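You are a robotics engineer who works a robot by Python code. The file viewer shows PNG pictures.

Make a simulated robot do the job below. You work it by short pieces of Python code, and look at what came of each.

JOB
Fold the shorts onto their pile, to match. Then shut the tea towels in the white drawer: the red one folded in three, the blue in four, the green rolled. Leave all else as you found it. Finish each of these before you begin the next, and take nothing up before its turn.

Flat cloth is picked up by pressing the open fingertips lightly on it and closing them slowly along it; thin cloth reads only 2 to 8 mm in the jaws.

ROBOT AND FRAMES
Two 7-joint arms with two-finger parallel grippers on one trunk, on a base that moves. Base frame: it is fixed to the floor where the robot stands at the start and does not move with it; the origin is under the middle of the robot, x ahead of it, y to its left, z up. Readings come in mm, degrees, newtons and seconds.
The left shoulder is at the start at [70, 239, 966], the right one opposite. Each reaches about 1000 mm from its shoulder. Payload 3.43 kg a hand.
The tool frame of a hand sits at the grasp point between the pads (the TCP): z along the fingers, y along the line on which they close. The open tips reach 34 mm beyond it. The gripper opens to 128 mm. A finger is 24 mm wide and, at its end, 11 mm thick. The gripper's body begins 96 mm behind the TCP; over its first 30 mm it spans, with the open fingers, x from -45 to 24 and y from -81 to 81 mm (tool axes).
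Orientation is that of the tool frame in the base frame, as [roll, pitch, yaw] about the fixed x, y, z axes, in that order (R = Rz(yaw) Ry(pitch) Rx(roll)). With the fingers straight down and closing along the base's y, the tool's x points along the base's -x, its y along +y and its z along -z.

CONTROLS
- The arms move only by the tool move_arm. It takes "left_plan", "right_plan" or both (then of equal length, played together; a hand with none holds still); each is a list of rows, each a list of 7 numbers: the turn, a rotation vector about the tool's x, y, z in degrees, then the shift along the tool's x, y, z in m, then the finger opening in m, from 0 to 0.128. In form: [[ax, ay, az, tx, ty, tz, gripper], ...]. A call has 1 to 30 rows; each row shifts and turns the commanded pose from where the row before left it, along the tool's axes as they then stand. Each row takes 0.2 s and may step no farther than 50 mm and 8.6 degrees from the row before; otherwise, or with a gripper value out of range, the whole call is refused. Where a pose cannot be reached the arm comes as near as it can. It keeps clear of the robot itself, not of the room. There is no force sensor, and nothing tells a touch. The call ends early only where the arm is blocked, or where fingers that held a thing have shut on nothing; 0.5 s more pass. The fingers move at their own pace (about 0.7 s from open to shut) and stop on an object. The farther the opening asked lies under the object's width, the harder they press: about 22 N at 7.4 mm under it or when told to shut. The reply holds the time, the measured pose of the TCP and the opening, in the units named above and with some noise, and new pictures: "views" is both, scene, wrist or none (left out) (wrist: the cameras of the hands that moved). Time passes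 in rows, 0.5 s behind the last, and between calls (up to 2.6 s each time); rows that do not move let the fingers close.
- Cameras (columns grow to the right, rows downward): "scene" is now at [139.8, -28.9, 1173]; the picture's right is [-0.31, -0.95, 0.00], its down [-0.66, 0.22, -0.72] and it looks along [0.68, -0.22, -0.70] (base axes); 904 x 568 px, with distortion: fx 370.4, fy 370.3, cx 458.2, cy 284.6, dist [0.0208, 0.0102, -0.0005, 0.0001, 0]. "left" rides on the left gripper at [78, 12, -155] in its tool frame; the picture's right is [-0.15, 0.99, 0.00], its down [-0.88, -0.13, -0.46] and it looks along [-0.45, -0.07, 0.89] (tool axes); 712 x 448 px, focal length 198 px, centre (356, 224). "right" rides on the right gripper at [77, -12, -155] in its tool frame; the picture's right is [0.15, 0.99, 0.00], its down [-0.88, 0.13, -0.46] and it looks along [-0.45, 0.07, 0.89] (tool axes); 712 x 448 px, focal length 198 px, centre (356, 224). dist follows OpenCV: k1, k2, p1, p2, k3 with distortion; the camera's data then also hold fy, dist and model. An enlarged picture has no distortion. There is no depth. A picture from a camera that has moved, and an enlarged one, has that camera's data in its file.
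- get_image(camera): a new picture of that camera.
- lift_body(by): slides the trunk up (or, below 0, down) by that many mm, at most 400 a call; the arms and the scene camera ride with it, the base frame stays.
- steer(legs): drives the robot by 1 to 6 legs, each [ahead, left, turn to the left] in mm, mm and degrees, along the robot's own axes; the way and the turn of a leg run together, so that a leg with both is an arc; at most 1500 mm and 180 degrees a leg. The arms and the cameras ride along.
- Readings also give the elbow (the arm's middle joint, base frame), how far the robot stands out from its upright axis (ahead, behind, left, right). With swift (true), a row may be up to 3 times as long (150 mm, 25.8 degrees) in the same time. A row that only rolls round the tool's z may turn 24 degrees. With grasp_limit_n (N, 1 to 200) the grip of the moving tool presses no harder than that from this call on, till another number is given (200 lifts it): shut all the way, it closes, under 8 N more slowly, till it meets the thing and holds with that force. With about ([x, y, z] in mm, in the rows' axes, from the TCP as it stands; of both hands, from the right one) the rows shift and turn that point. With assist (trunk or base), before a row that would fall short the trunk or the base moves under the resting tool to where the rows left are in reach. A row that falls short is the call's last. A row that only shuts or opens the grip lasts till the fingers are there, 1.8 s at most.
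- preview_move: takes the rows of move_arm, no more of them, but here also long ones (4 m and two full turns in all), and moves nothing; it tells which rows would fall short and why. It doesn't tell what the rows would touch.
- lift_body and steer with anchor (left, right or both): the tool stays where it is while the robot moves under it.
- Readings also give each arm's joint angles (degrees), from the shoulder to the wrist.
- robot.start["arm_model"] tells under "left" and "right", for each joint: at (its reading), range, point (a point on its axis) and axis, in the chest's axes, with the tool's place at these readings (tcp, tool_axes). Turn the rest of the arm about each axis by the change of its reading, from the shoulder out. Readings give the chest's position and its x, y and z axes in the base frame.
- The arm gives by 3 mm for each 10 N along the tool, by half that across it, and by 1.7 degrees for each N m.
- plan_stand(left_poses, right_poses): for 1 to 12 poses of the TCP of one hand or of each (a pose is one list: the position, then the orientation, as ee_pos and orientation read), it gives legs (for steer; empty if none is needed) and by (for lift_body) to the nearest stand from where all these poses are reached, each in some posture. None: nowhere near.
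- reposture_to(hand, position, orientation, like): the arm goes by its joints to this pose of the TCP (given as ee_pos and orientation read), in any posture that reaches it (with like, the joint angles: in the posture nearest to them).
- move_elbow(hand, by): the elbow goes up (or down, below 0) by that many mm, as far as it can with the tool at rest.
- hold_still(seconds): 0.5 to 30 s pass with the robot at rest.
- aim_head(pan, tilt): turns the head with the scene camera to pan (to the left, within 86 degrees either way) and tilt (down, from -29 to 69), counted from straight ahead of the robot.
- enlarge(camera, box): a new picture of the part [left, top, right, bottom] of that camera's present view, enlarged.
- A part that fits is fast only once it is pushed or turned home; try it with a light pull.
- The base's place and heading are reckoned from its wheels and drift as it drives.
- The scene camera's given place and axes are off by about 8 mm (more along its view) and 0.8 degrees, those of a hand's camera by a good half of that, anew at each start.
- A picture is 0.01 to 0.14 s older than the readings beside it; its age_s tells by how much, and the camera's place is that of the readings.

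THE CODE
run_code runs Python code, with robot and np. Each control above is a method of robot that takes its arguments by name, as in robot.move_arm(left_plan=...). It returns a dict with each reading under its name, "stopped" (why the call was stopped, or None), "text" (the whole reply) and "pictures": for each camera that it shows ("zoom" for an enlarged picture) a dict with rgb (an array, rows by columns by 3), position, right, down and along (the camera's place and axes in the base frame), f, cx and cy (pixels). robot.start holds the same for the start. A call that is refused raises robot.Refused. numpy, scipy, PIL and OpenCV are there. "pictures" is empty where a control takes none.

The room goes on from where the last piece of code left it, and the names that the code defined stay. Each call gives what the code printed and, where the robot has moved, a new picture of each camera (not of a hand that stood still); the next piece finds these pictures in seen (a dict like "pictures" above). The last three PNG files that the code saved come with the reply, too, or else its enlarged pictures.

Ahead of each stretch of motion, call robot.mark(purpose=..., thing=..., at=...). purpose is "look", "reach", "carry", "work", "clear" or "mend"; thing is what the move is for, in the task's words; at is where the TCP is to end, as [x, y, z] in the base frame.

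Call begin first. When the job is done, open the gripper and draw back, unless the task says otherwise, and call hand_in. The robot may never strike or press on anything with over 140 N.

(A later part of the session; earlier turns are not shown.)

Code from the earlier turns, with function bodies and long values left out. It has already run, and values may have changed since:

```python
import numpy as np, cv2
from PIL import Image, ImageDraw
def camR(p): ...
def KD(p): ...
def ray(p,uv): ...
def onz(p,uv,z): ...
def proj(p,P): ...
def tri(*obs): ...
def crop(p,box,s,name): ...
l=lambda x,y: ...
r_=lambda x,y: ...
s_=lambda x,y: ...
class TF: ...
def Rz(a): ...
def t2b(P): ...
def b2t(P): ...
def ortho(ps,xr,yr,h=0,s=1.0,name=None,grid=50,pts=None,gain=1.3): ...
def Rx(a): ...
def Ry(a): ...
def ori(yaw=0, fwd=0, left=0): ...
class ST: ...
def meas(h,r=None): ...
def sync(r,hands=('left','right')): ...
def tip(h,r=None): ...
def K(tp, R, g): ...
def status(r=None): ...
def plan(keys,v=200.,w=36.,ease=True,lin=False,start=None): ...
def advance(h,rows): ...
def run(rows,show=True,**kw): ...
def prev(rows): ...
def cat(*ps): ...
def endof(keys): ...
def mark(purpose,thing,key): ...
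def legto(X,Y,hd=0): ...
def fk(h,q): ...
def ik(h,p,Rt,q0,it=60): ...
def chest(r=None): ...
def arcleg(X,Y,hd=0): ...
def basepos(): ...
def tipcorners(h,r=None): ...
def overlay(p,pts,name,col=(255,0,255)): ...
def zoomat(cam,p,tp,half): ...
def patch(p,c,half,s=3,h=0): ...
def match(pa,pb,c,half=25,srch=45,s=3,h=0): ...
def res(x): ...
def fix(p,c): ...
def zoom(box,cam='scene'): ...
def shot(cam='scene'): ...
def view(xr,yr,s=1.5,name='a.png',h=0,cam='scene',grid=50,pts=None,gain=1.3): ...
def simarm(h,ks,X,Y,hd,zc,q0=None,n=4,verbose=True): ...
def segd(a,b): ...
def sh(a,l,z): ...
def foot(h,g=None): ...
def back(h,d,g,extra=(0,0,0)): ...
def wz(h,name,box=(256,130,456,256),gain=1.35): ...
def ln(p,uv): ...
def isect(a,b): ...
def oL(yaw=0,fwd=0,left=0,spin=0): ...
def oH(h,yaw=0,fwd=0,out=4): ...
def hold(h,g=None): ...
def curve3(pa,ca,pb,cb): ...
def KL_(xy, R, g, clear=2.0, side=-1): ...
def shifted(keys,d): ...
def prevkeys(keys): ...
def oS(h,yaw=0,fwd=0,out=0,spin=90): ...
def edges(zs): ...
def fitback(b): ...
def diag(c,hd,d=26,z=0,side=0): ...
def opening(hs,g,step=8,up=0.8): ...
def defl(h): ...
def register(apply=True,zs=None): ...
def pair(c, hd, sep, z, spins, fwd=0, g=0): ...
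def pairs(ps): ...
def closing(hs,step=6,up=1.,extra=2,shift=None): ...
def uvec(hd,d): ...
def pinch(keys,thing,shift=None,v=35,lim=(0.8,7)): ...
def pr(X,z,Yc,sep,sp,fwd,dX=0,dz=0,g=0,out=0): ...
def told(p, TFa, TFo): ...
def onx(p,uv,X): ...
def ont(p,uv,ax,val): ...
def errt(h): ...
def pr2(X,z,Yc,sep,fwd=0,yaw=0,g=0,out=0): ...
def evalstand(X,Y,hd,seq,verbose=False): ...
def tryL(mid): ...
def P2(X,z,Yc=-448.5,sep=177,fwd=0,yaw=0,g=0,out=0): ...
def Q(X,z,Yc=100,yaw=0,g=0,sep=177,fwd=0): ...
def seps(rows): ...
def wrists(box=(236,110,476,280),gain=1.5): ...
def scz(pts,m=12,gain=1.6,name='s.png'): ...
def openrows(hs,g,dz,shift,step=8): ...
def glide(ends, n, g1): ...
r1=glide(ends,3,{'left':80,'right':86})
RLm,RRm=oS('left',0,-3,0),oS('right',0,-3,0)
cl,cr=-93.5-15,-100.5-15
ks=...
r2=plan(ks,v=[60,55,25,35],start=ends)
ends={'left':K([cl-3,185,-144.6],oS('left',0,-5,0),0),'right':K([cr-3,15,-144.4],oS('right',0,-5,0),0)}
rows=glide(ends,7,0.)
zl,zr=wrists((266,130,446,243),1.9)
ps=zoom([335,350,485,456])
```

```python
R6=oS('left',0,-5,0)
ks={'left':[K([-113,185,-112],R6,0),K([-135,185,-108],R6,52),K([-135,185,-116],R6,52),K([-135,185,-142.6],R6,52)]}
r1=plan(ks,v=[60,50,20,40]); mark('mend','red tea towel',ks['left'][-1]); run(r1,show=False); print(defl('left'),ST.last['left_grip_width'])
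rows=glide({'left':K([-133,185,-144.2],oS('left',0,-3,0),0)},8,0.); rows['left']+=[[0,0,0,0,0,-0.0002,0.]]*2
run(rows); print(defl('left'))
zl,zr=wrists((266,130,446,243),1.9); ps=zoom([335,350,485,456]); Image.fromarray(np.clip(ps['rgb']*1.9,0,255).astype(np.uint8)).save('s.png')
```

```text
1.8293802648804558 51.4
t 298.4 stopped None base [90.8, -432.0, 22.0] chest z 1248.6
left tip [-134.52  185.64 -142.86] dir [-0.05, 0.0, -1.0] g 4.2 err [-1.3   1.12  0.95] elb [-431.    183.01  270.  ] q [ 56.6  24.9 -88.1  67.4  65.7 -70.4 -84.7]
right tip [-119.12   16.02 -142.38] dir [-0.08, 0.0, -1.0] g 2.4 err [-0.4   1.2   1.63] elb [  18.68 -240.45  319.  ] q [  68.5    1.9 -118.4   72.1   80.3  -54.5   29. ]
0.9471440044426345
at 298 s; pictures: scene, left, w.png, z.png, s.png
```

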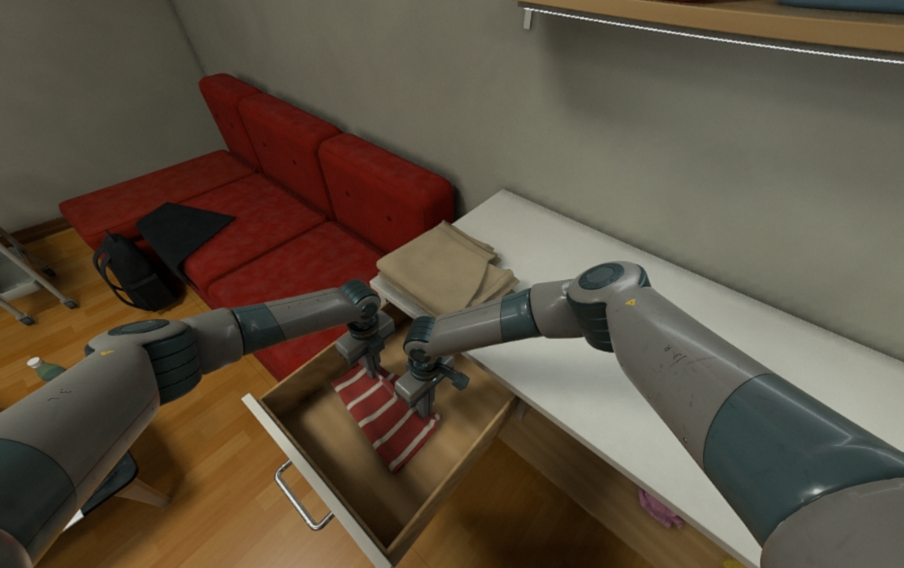

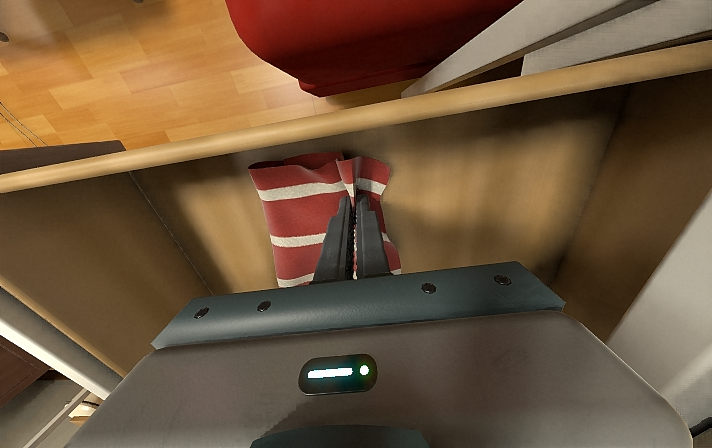

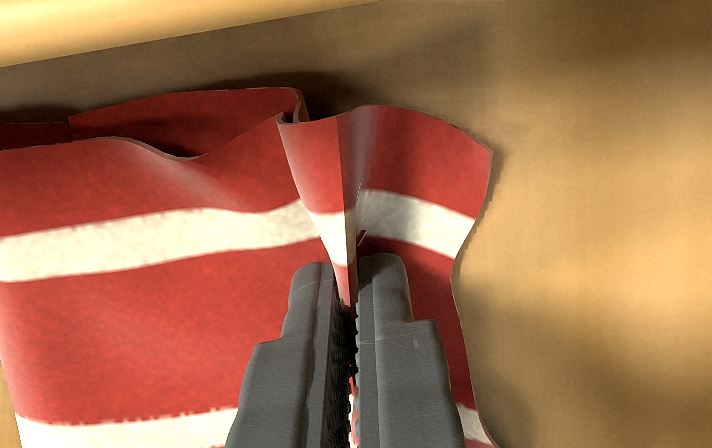

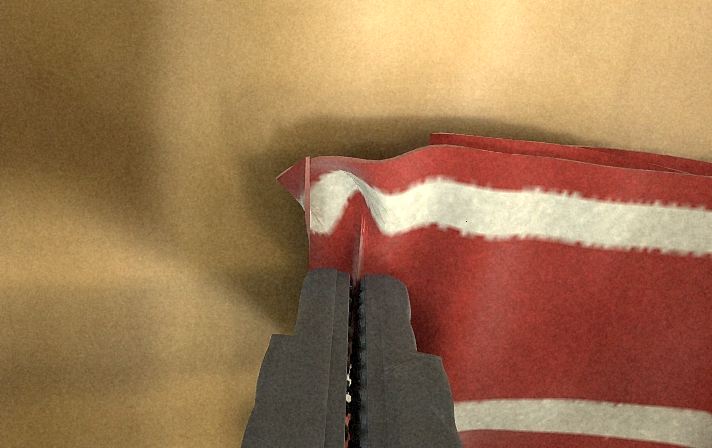

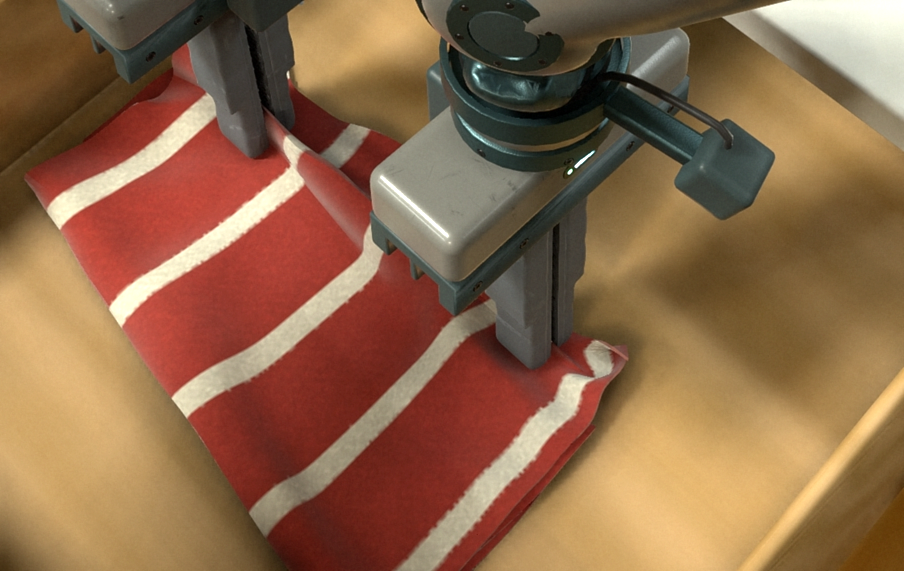

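```python
RL,RR=oS('left',0,0,0),oS('right',0,0,0)
ks={'left':[K([-136,185,-128],oS('left',0,-2,0),0),K([-152,185,-92],RL,0)],'right':[K([-121,15,-128],oS('right',0,-3,0),0),K([-140,15,-92],RR,0)]}
mark('mend','red tea towel',ks['left'][-1]); run(plan(ks,v=45))
zl,zr=wrists((256,125,456,251),1.9); ps=zoom([325,350,485,470]); Image.fromarray(np.clip(ps['rgb']*1.9,0,255).astype(np.uint8)).save('s.png')
```

```text
t 300.8 stopped None base [90.8, -432.0, 22.0] chest z 1247.9
left tip [-153.58  186.01  -91.9 ] dir [-0.0, -0.0, -1.0] g 4.2 err [-1.06  1.57  0.1 ] elb [-471.6   214.38  297.  ] q [ 59.3  32.3 -88.1  81.4  65.7 -72.2 -79. ]
right tip [-141.79   15.93  -91.6 ] dir [-0.0, -0.0, -1.0] g 2.4 err [-1.27  1.43  0.4 ] elb [  22.85 -222.05  359.  ] q [  74.4    0.3 -119.6   82.5   76.1  -59.2   41.6]
at 301 s; pictures: scene, right, left, w.png, z.png, s.png
```

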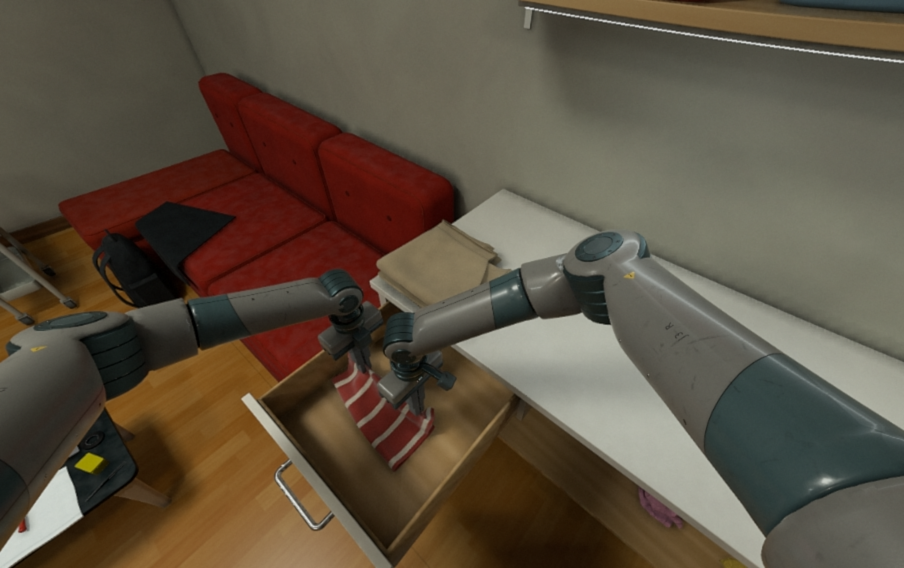

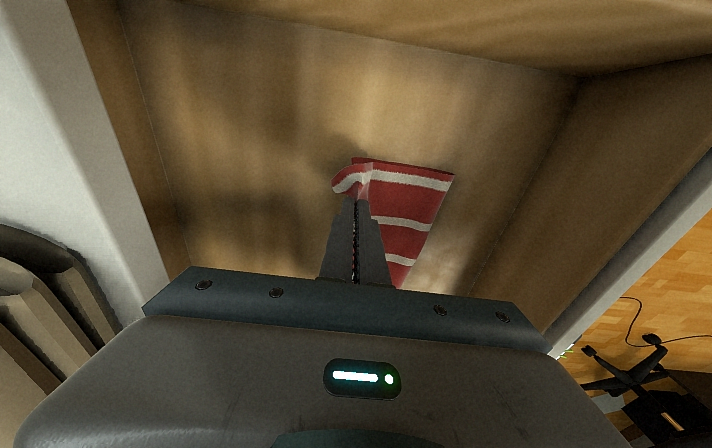

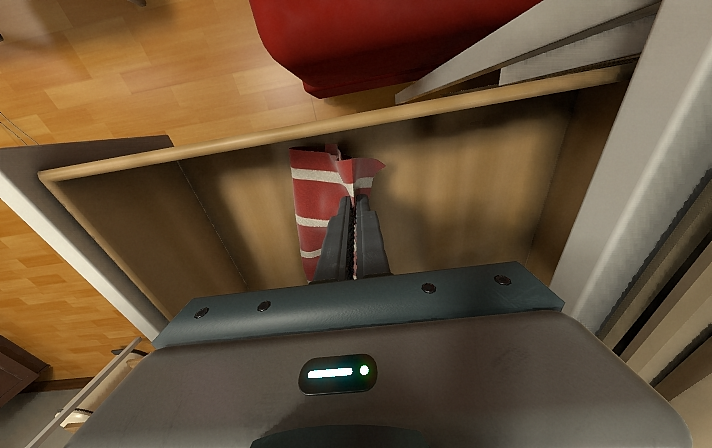

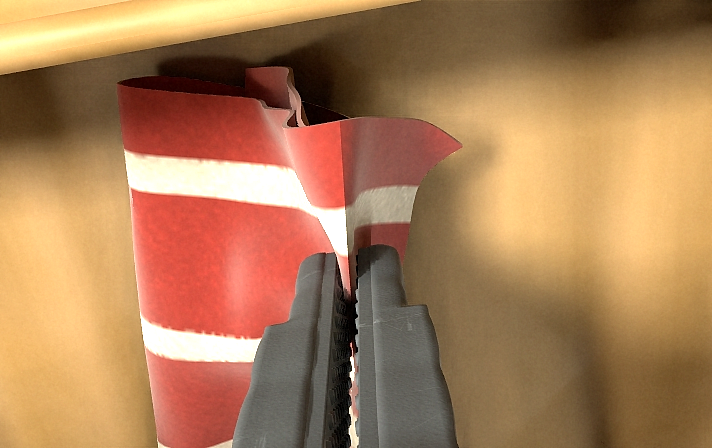

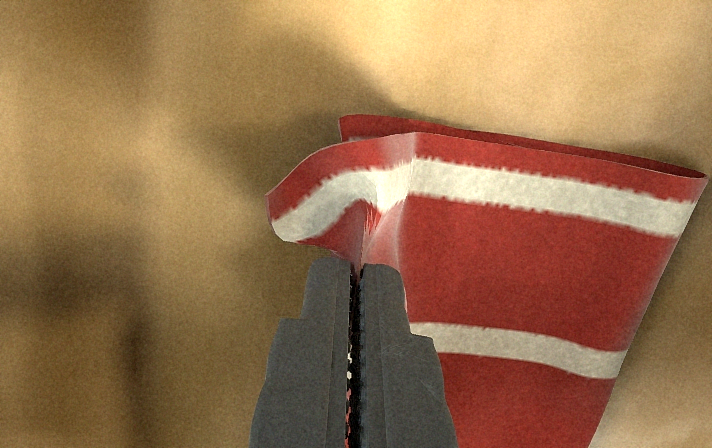

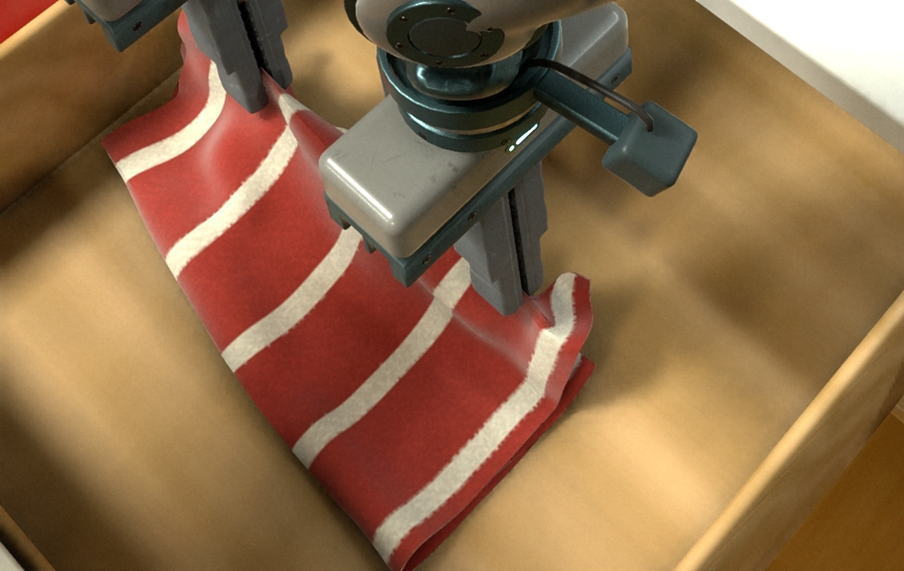

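```python
for obs in ([(zl,(118,82)),(ps,(102,141))],[(zr,(708,177)),(ps,(410,571))],[(zr,(341,117)),(ps,(594,366))]):
    X,e=tri(*obs); print(b2t(X),e)
print(ont(zr,(708,177),2,-136), [ont(ps,uv,2,-137).round() for uv in((127,180),(177,277),(233,372),(303,467),(388,560))])
print([ont(zl,(247,68),2,z).round() for z in(-145,-135)])
```

```text
[-217.25  245.76 -133.47] [0.7, 0.7]
[-253.1   -28.79 -131.48] [2.5, 2.5]
[-133.48  -27.59 -133.16] [0.8, 0.8]
[-256.43  -25.62 -136.  ] [array([-221.,  219., -137.]), array([-236.,  158., -137.]), array([-248.,   99., -137.]), array([-254.,   40., -137.]), array([-255.,  -19., -137.])]
[array([-179.,  243., -145.]), array([-178.,  244., -135.])]
at 301 s; pictures: none, as the robot has not moved
```

```python
R1=oS('left',0,-1,0)
ks={'left':[K([-140,185,-112],RL,0),K([-132,185,-132],R1,0),K([-131,185,-146],R1,0)],'right':[K([-132,15,-108],RR,0),K([-126,15,-122],RR,0),K([-124,15,-130],RR,0)]}
mark('mend','red tea towel',ks['left'][-1]); run(plan(ks,v=[50,45,30]),show=False); print(defl('left'))
ST.g['left']=8
rows=glide({'left':K([-140,185,-146.3],R1,64)},8,64.); run(rows); print(defl('left'))
zl,zr=wrists((246,125,466,264),1.9); ps=zoom([325,350,485,470]); Image.fromarray(np.clip(ps['rgb']*1.9,0,255).astype(np.uint8)).save('s.png')
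```

```text
3.4051783646826834
t 305.0 stopped None base [90.8, -432.0, 22.0] chest z 1248.0
left tip [-139.39  186.08 -142.9 ] dir [-0.01, 0.0, -1.0] g 63.3 err [0.75 0.82 3.41] elb [-445.95  189.44  271.  ] q [ 56.2  27.1 -88.3  70.7  64.7 -68.3 -83.3]
right tip [-125.81   15.68 -129.2 ] dir [-0.0, -0.0, -1.0] g 2.4 err [-1.38  1.2   0.8 ] elb [  15.67 -228.79  332.  ] q [  70.6    0.3 -120.2   76.3   75.4  -57.    37. ]
3.4051783646826834
at 305 s; pictures: scene, right, left, w.png, z.png, s.png
```

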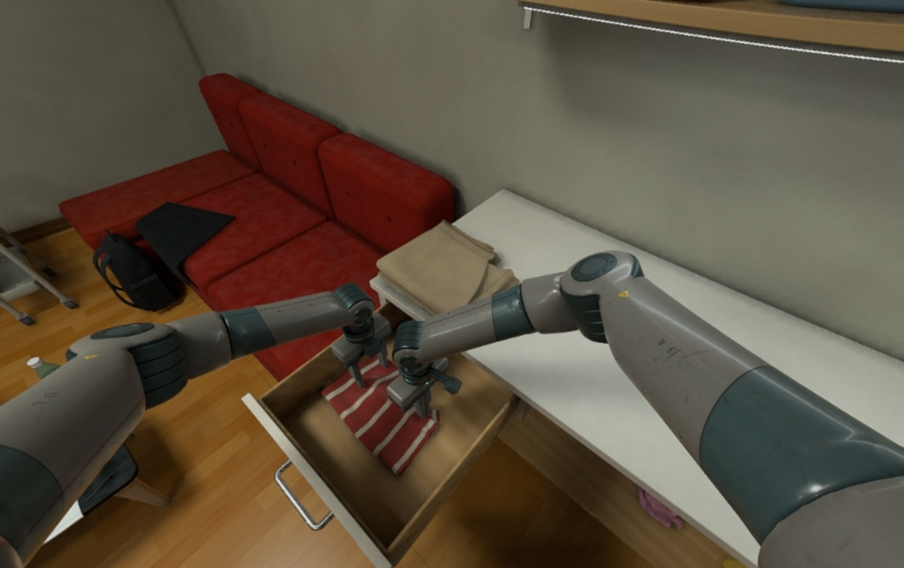

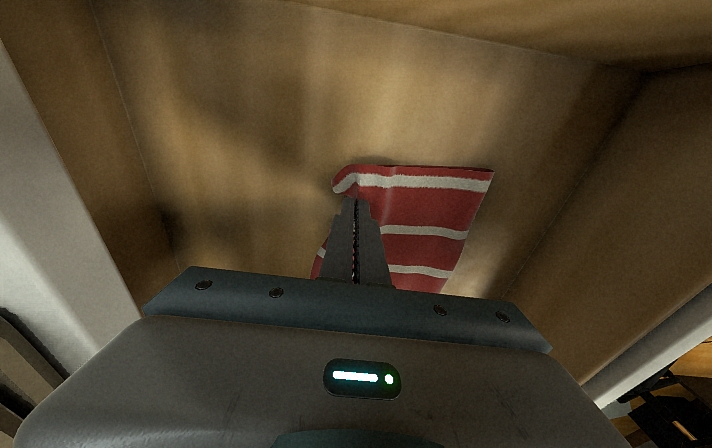

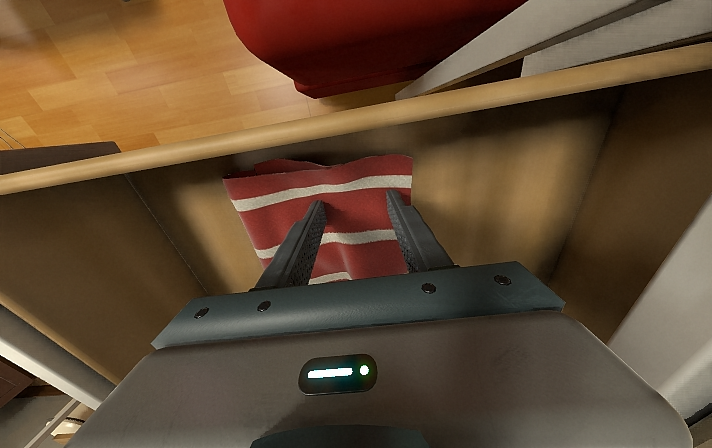

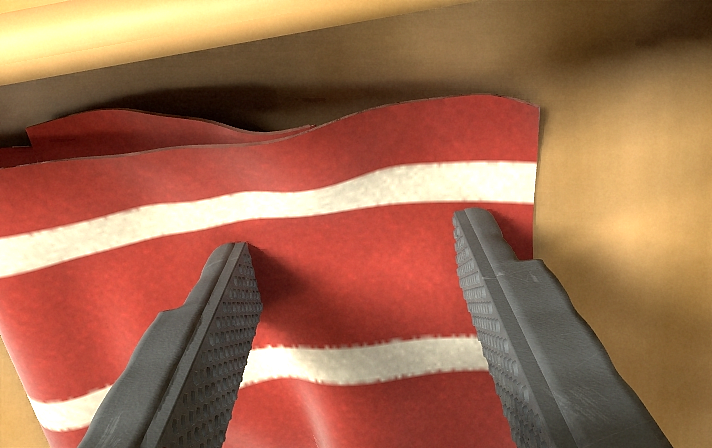

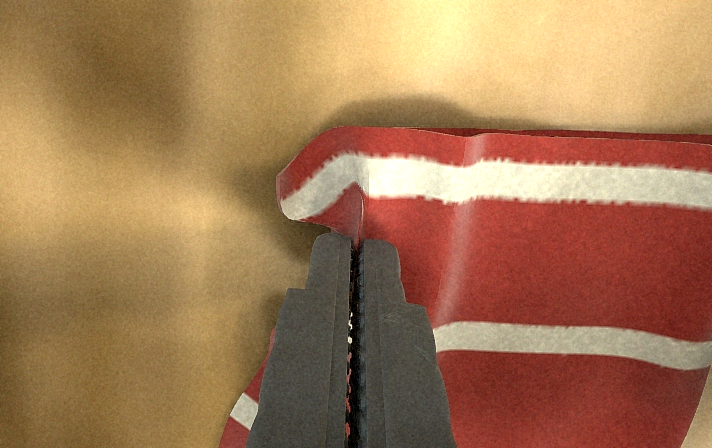

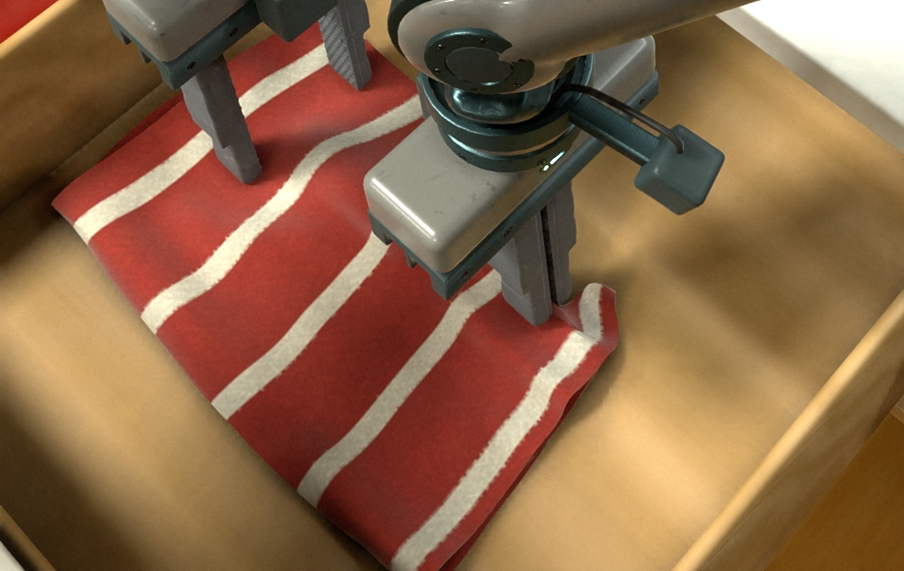

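```python
print('inner corner',ont(zl,(27,127),2,-140),'vanish',ont(zl,(318,125),2,-140),'flap',ont(zl,(540,107),2,-140),ont(zl,(533,250),2,-143),'near',ont(ps,(52,203),2,-136))
R1=oS('left',0,-0.7,0)
ks={'left':[K([-140,185,-130],R1,64),K([-116,183,-124],R1,45),K([-112,183,-128],R1,45),K([-112,183,-147.3],R1,45)]}
r1=plan(ks,v=[50,50,15,35]); mark('mend','red tea towel',ks['left'][-1]); run(r1,show=False); print(defl('left'),ST.last['left_grip_width'])
zl=zoom([266,130,446,243],'left'); Image.fromarray(np.clip(zl['rgb']*1.9,0,255).astype(np.uint8)).save('w.png')
```

```text
inner corner [-225.4   240.74 -140.  ] vanish [-142.72  228.65 -140.  ] flap [ -80.52  224.08 -140.  ] [ -83.01  180.18 -143.  ] near [-253.91  236.6  -136.  ]
3.802537431544579 45.1
at 307 s; pictures: scene, left, w.png
```

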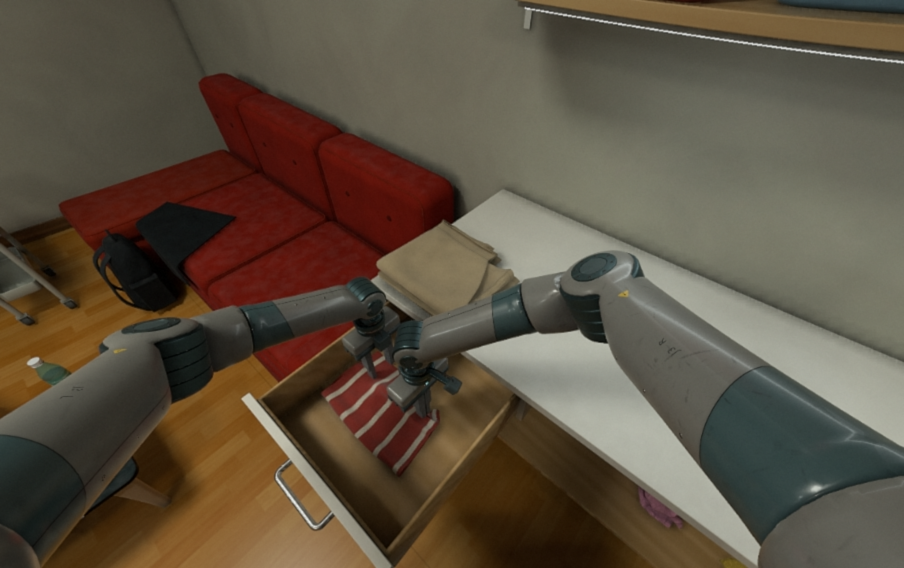

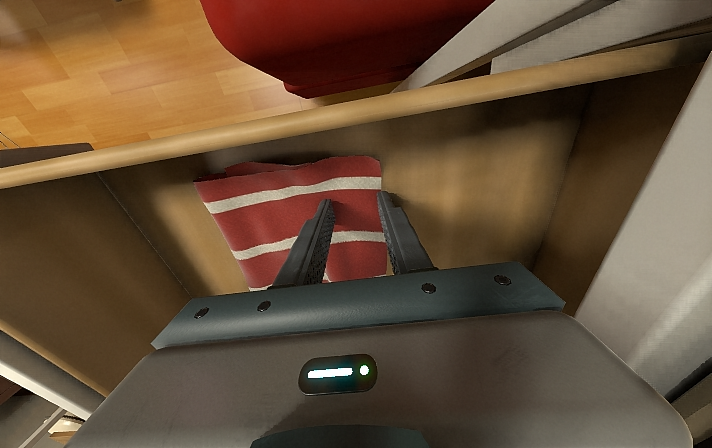

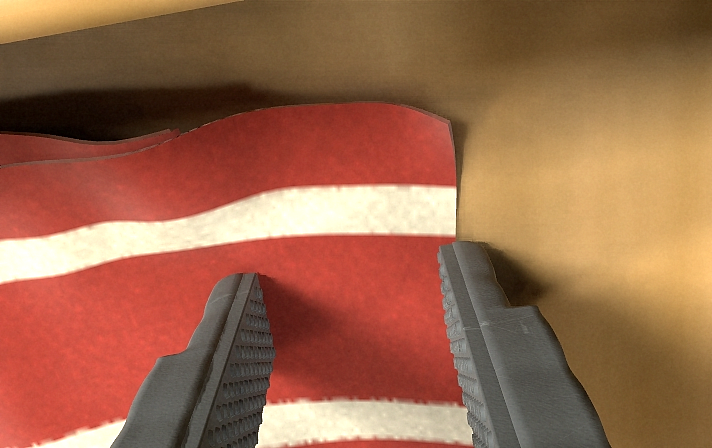

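```python
rows=glide({'left':K([-119,183,-146.0],R1,0)},8,0.); rows['left']+=[[0,0,0,0,0,-0.0003,0.]]*2
mark('mend','red tea towel',K([-119,183,-146.0],R1,0)); run(rows); print(defl('left'))
zl=zoom([266,130,446,243],'left'); Image.fromarray(np.clip(zl['rgb']*1.9,0,255).astype(np.uint8)).save('w.png')
ps=zoom([325,350,485,470]); Image.fromarray(np.clip(ps['rgb']*1.9,0,255).astype(np.uint8)).save('s.png')
```

```text
t 311.2 stopped None base [90.8, -432.0, 22.0] chest z 1248.0
left tip [-118.62  183.84 -143.3 ] dir [-0.01, 0.0, -1.0] g 2.4 err [0.44 0.67 2.1 ] elb [-427.79  179.9   268.  ] q [ 56.3  24.4 -87.4  67.1  64.8 -68.5 -84.7]
right tip [-125.72   15.71 -129.2 ] dir [-0.0, -0.0, -1.0] g 2.4 err [-1.28  1.2   0.8 ] elb [  15.67 -228.79  332.  ] q [  70.6    0.3 -120.2   76.4   75.4  -57.1   37. ]
2.102582209748334
at 311 s; pictures: scene, left, w.png, s.png
```

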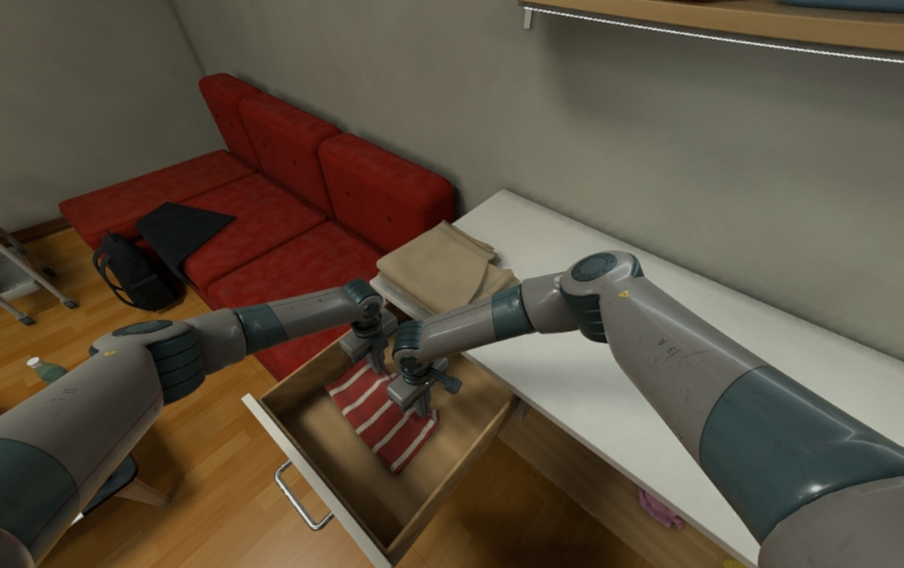

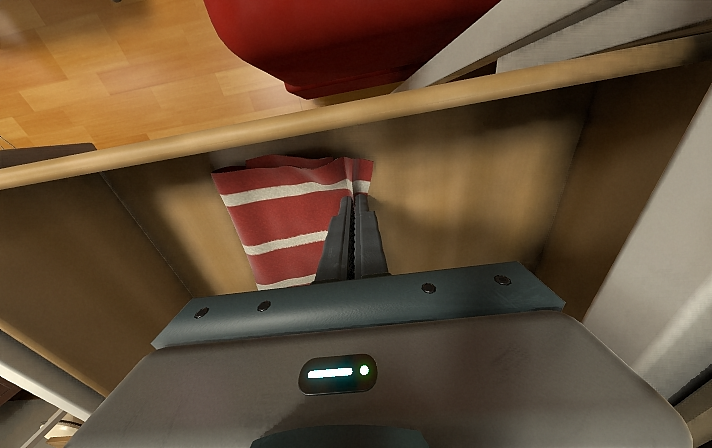

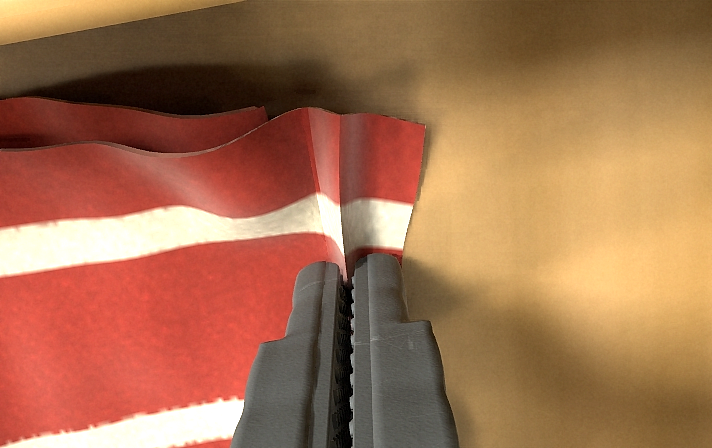

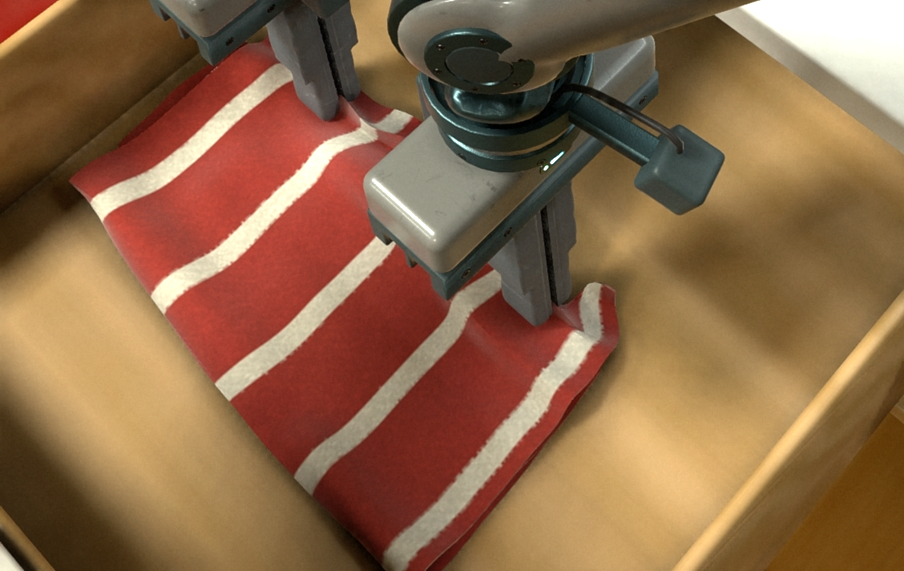

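```python
pl=[(-123,-125),(-165,-68),(-235,-42),(-292,-62),(-283,-60),(-250,-56),(-213,-76),(-191,-107),(-182,-130)]
pr_=[(-128,-118),(-167,-66),(-235,-40),(-292,-58),(-281,-54),(-246,-48),(-206,-70),(-182,-104),(-173,-130)]
ks={'left':[K([x,183,z],RL,0) for x,z in pl],'right':[K([x,15,z],RR,0) for x,z in pr_]}
a={h:ks[h][:4] for h in ks}; b={h:ks[h][4:] for h in ks}
r1=plan(a,v=[45,70,80,70]); r2=plan(b,v=[40,60,60,55,40],start=endof(a))
prev(cat(r1,r2)); mark('mend','red tea towel',ks['left'][-1]); run(r1)
zl,zr=wrists((246,115,466,254),1.9); ps=zoom([305,340,485,480]); Image.fromarray(np.clip(ps['rgb']*1.9,0,255).astype(np.uint8)).save('s.png')
```

```text
35 rows: every row is in reach
t 315.6 stopped None base [90.8, -432.0, 22.0] chest z 1248.9
left tip [-293.62  184.01  -61.5 ] dir [-0.0, -0.01, -1.0] g 2.4 err [-1.03  1.62  0.5 ] elb [-604.85  244.13  330.  ] q [ 56.6  51.  -88.9 104.9  62.5 -72.1 -73.5]
right tip [-293.9    15.68  -57.6 ] dir [-0.0, -0.0, -1.0] g 2.4 err [-1.46  1.23  0.4 ] elb [ -47.85 -165.17  363.  ] q [  74.2  -11.8 -118.7   89.4   73.   -65.2   60.3]
at 316 s; pictures: scene, right, left, w.png, z.png, s.png
```

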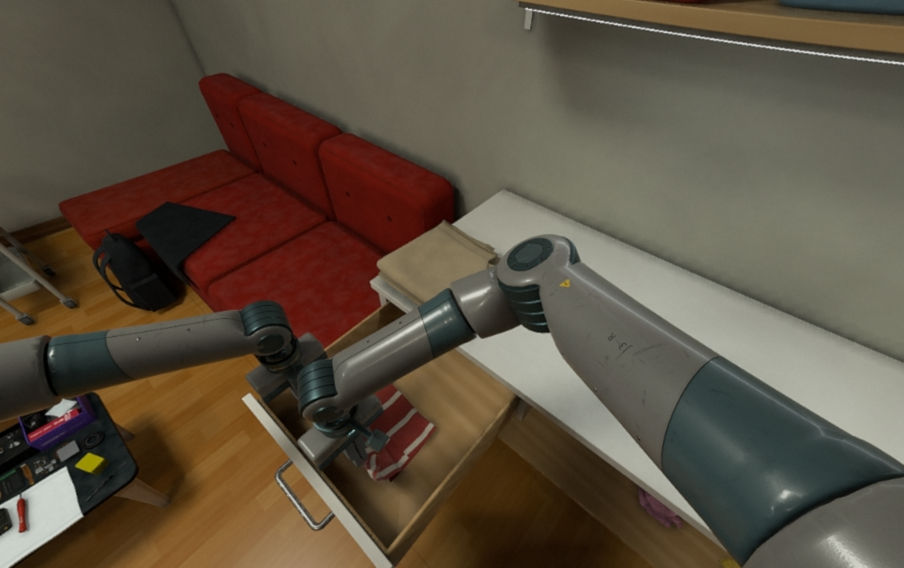

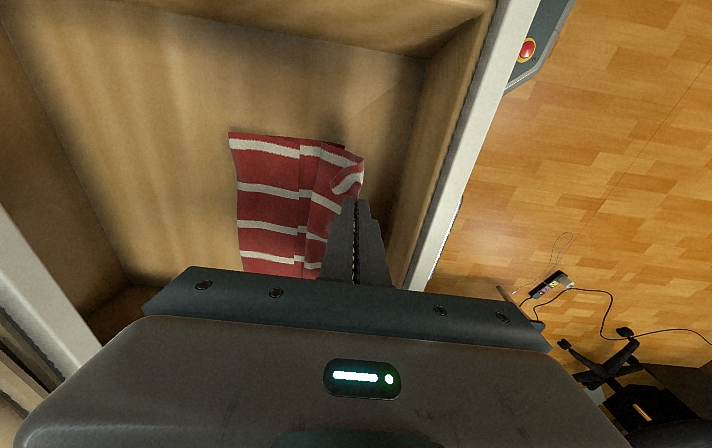

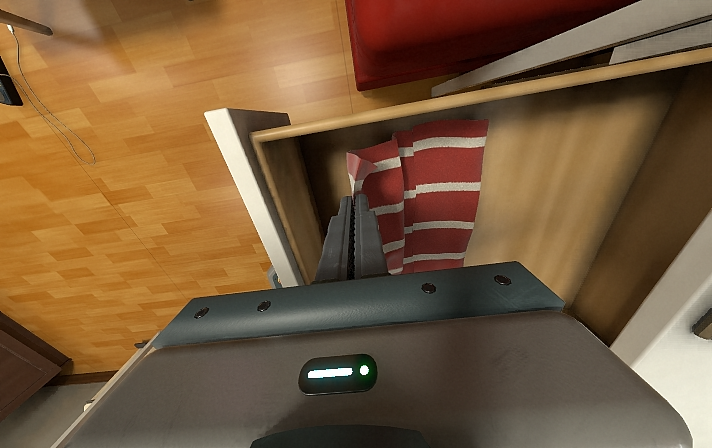

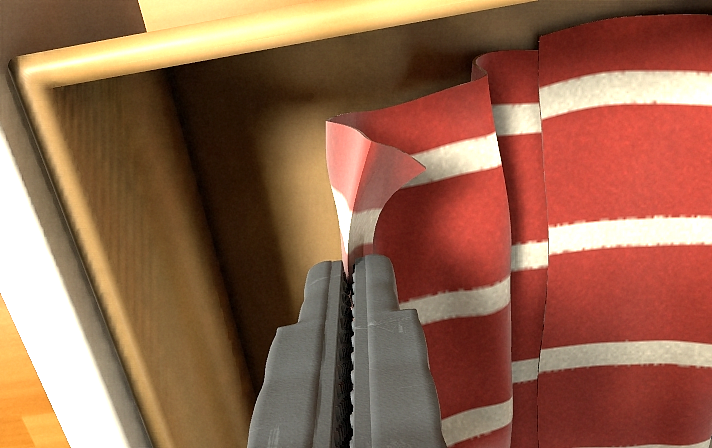

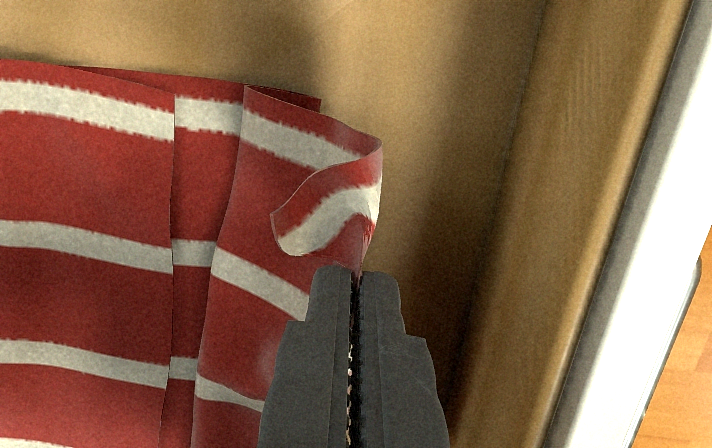

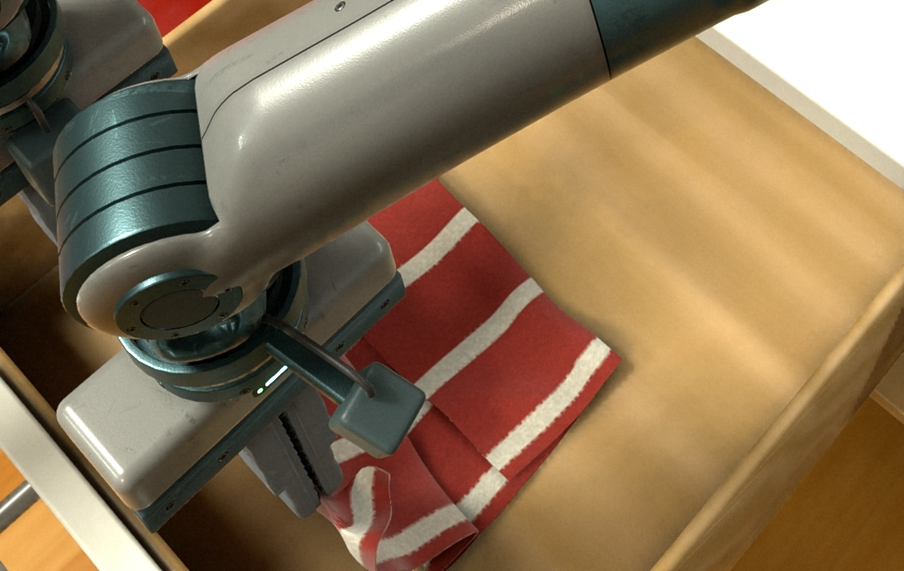

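```python
pl_=shot('left'); pr2_=shot('right')
print('L far',ont(pl_,(489,120),2,-140),'L inner edge',ont(pl_,(413,126),2,-140),'L near',ont(pl_,(392,135),2,-138))
print('R far',ont(pr2_,(229,132),2,-140),'R inner edge',ont(pr2_,(300,145),2,-140),'R near',ont(pr2_,(345,146),2,-140))
FZ=-146.5
def H(X,h,dR=10,fwd=0,dXr=0,Yl=183,Yr=15): return K([X,Yl,FZ+h],oS('left',0,fwd,0),0),K([X+dXr,Yr,FZ+h+dR],oS('right',0,fwd,0),0)
ks=pairs([H(-275,150),H(-255,260),H(-265,385)])
rows=plan(ks,v=110); r=prev(rows)
if 'every row' in r['text']:
    mark('mend','red tea towel',ks['left'][-1]); run(rows)
    zl,zr=wrists((236,60,476,230),1.6); ps=scz([[-300,-50,-147],[-300,250,-147],[-200,-50,240],[-300,250,240]])
```

```text
L far [-125.14  235.49 -140.  ] L inner edge [-214.43  242.91 -140.  ] L near [-240.44  237.03 -138.  ]
R far [-131.82  -29.02 -140.  ] R inner edge [-219.12  -26.94 -140.  ] R near [-275.99  -34.27 -140.  ]
16 rows: every row is in reach
t 320.1 stopped None base [90.8, -432.0, 22.0] chest z 1248.2
left tip [-266.81  184.14  238.8 ] dir [-0.0, -0.01, -1.0] g 2.4 err [-1.22  1.82  0.3 ] elb [-588.21  275.36  460.  ] q [ 82.1  53.4 -76.  117.6  89.4 -99.  -67.9]
right tip [-267.7    16.03  249.  ] dir [0.0, -0.01, -1.0] g 2.4 err [-2.15  2.03  0.5 ] elb [   1.45 -185.03  565.  ] q [100.4  -4.8 -95.  104.5  98.7 -81.9  59.6]
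at 323 s; pictures: scene, right, left, w.png, z.png, s.png
```

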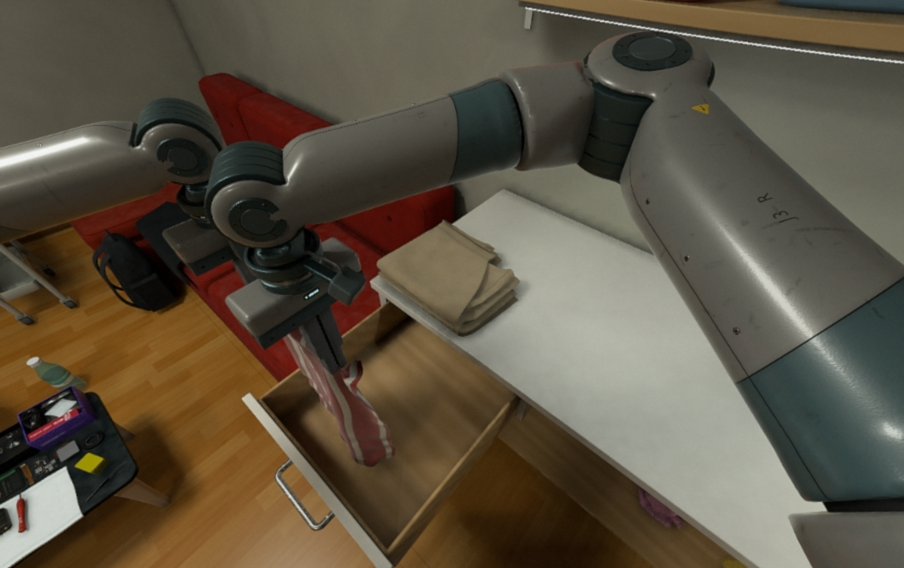

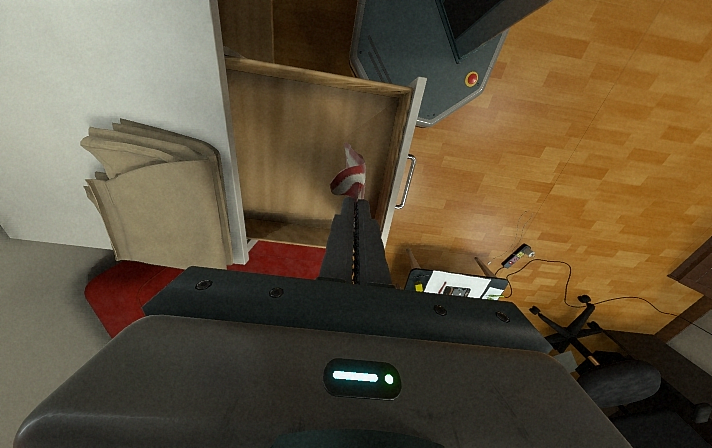

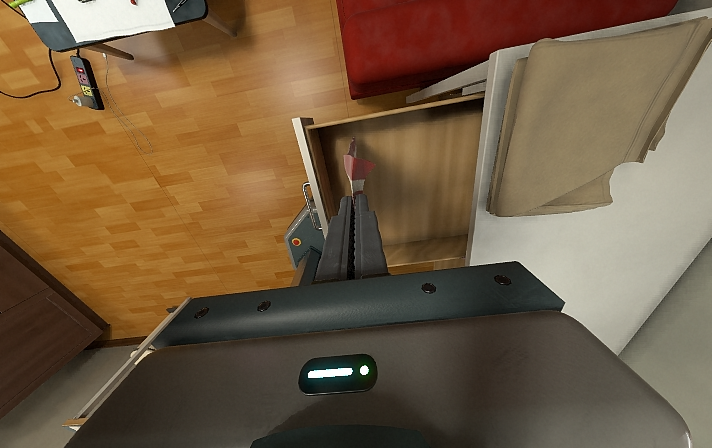

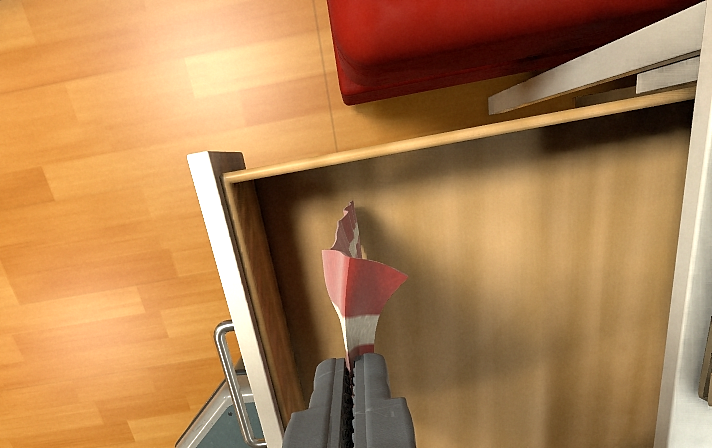

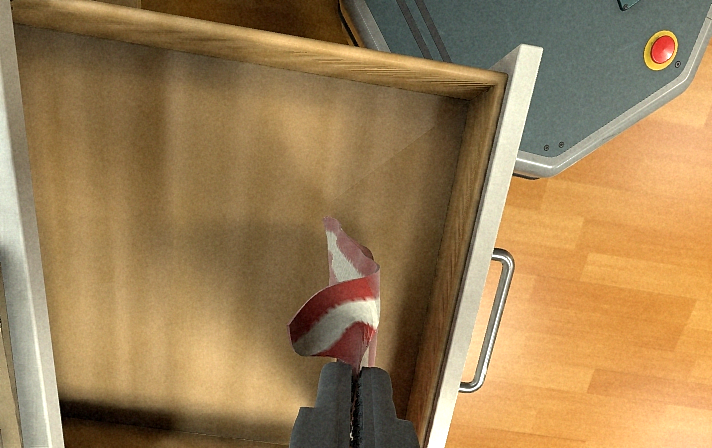

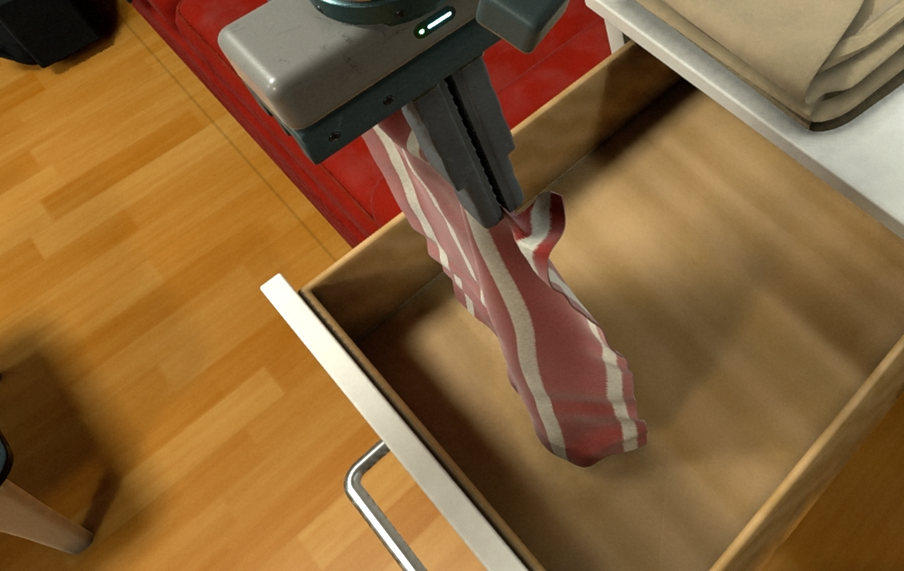

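```python
for obs in ([(zr,(325,216)),(ps,(646,444))],[(zl,(352,203)),(ps,(470,312))]):
    X,e=tri(*obs); print(b2t(X),e)
for uv in ((646,444),(625,451),(585,466),(555,453),(515,390),(497,335),(470,310)): print(uv,ont(ps,uv,2,-112).round())
zl=zoom([325,120,390,190],'left'); Image.fromarray(np.clip(zl['rgb']*1.6,0,255).astype(np.uint8)).save('w.png')
zr=zoom([320,130,390,200],'right'); Image.fromarray(np.clip(zr['rgb']*1.6,0,255).astype(np.uint8)).save('z.png')
ps=zoom([280,370,430,475]); Image.fromarray(np.clip(ps['rgb']*1.9,0,255).astype(np.uint8)).save('s.png')
```

```text
[-237.72  -15.26 -128.63] [4.2, 4.2]
[-266.04  218.16 -171.45] [0.5, 0.5]
(646, 444) [-244.  -19. -112.]
(625, 451) [-259.  -11. -112.]
(585, 466) [-288.    5. -112.]
(555, 453) [-297.   31. -112.]
(515, 390) [-288.   96. -112.]
(497, 335) [-269.  148. -112.]
(470, 310) [-271.  185. -112.]
at 324 s; pictures: w.png, z.png, s.png
```

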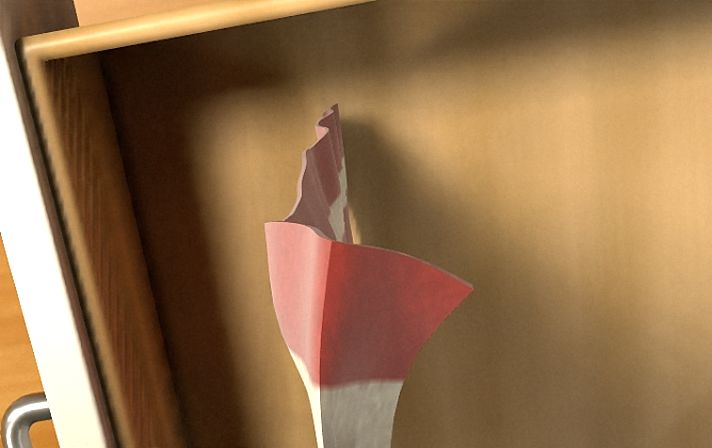

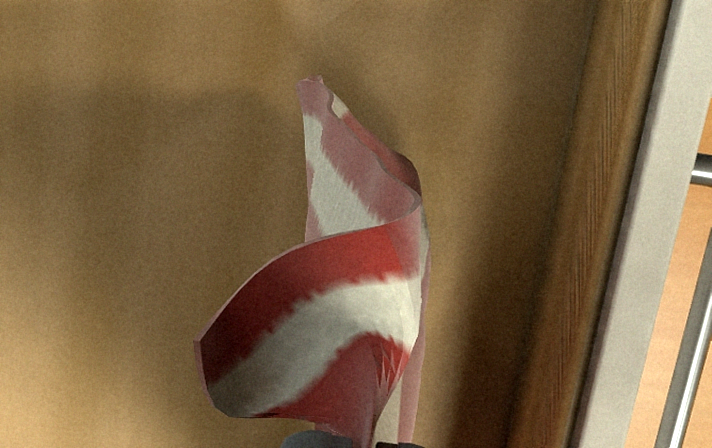

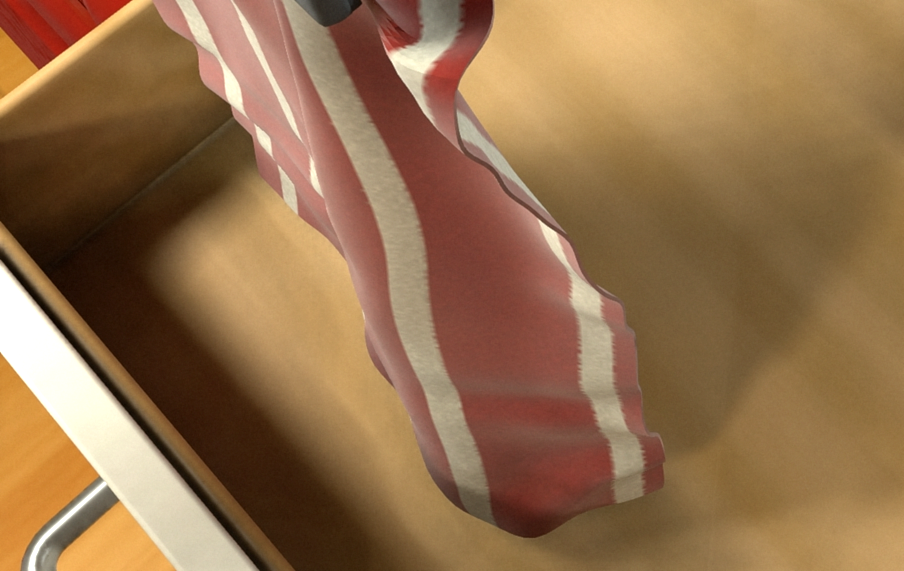

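```python
a=pairs([H(-316,368,12)]); b=pairs([H(-300,346,12),H(-262,330,12),H(-205,304,12),H(-148,268,12),H(-108,238,12)])
r1=plan(a,v=70); r2=plan(b,v=[50,60,70,70,60],start=endof(a)); rows=cat(r1,r2); r=prev(rows)
if 'every row' in r['text']:
    mark('mend','red tea towel',b['left'][-1]); run(rows)
    zl,zr=wrists((246,100,466,239),1.6); ps=zoom([300,330,500,500]); Image.fromarray(np.clip(ps['rgb']*1.9,0,255).astype(np.uint8)).save('s.png')
```

```text
26 rows: every row is in reach
t 329.6 stopped None base [90.8, -432.0, 22.0] chest z 1247.3
left tip [-109.08  183.03   91.9 ] dir [0.0, -0.0, -1.0] g 2.4 err [-1.05  0.46  0.4 ] elb [-444.77  240.69  385.  ] q [ 73.4  32.6 -83.   90.4  75.8 -87.8 -74.4]
right tip [-109.4    15.26  104.2 ] dir [0.0, -0.01, -1.0] g 2.4 err [-1.18  0.87  0.7 ] elb [  74.17 -250.74  478.  ] q [  89.8    8.1 -107.3   97.5   87.3  -73.    41.3]
at 330 s; pictures: scene, right, left, w.png, z.png, s.png
```

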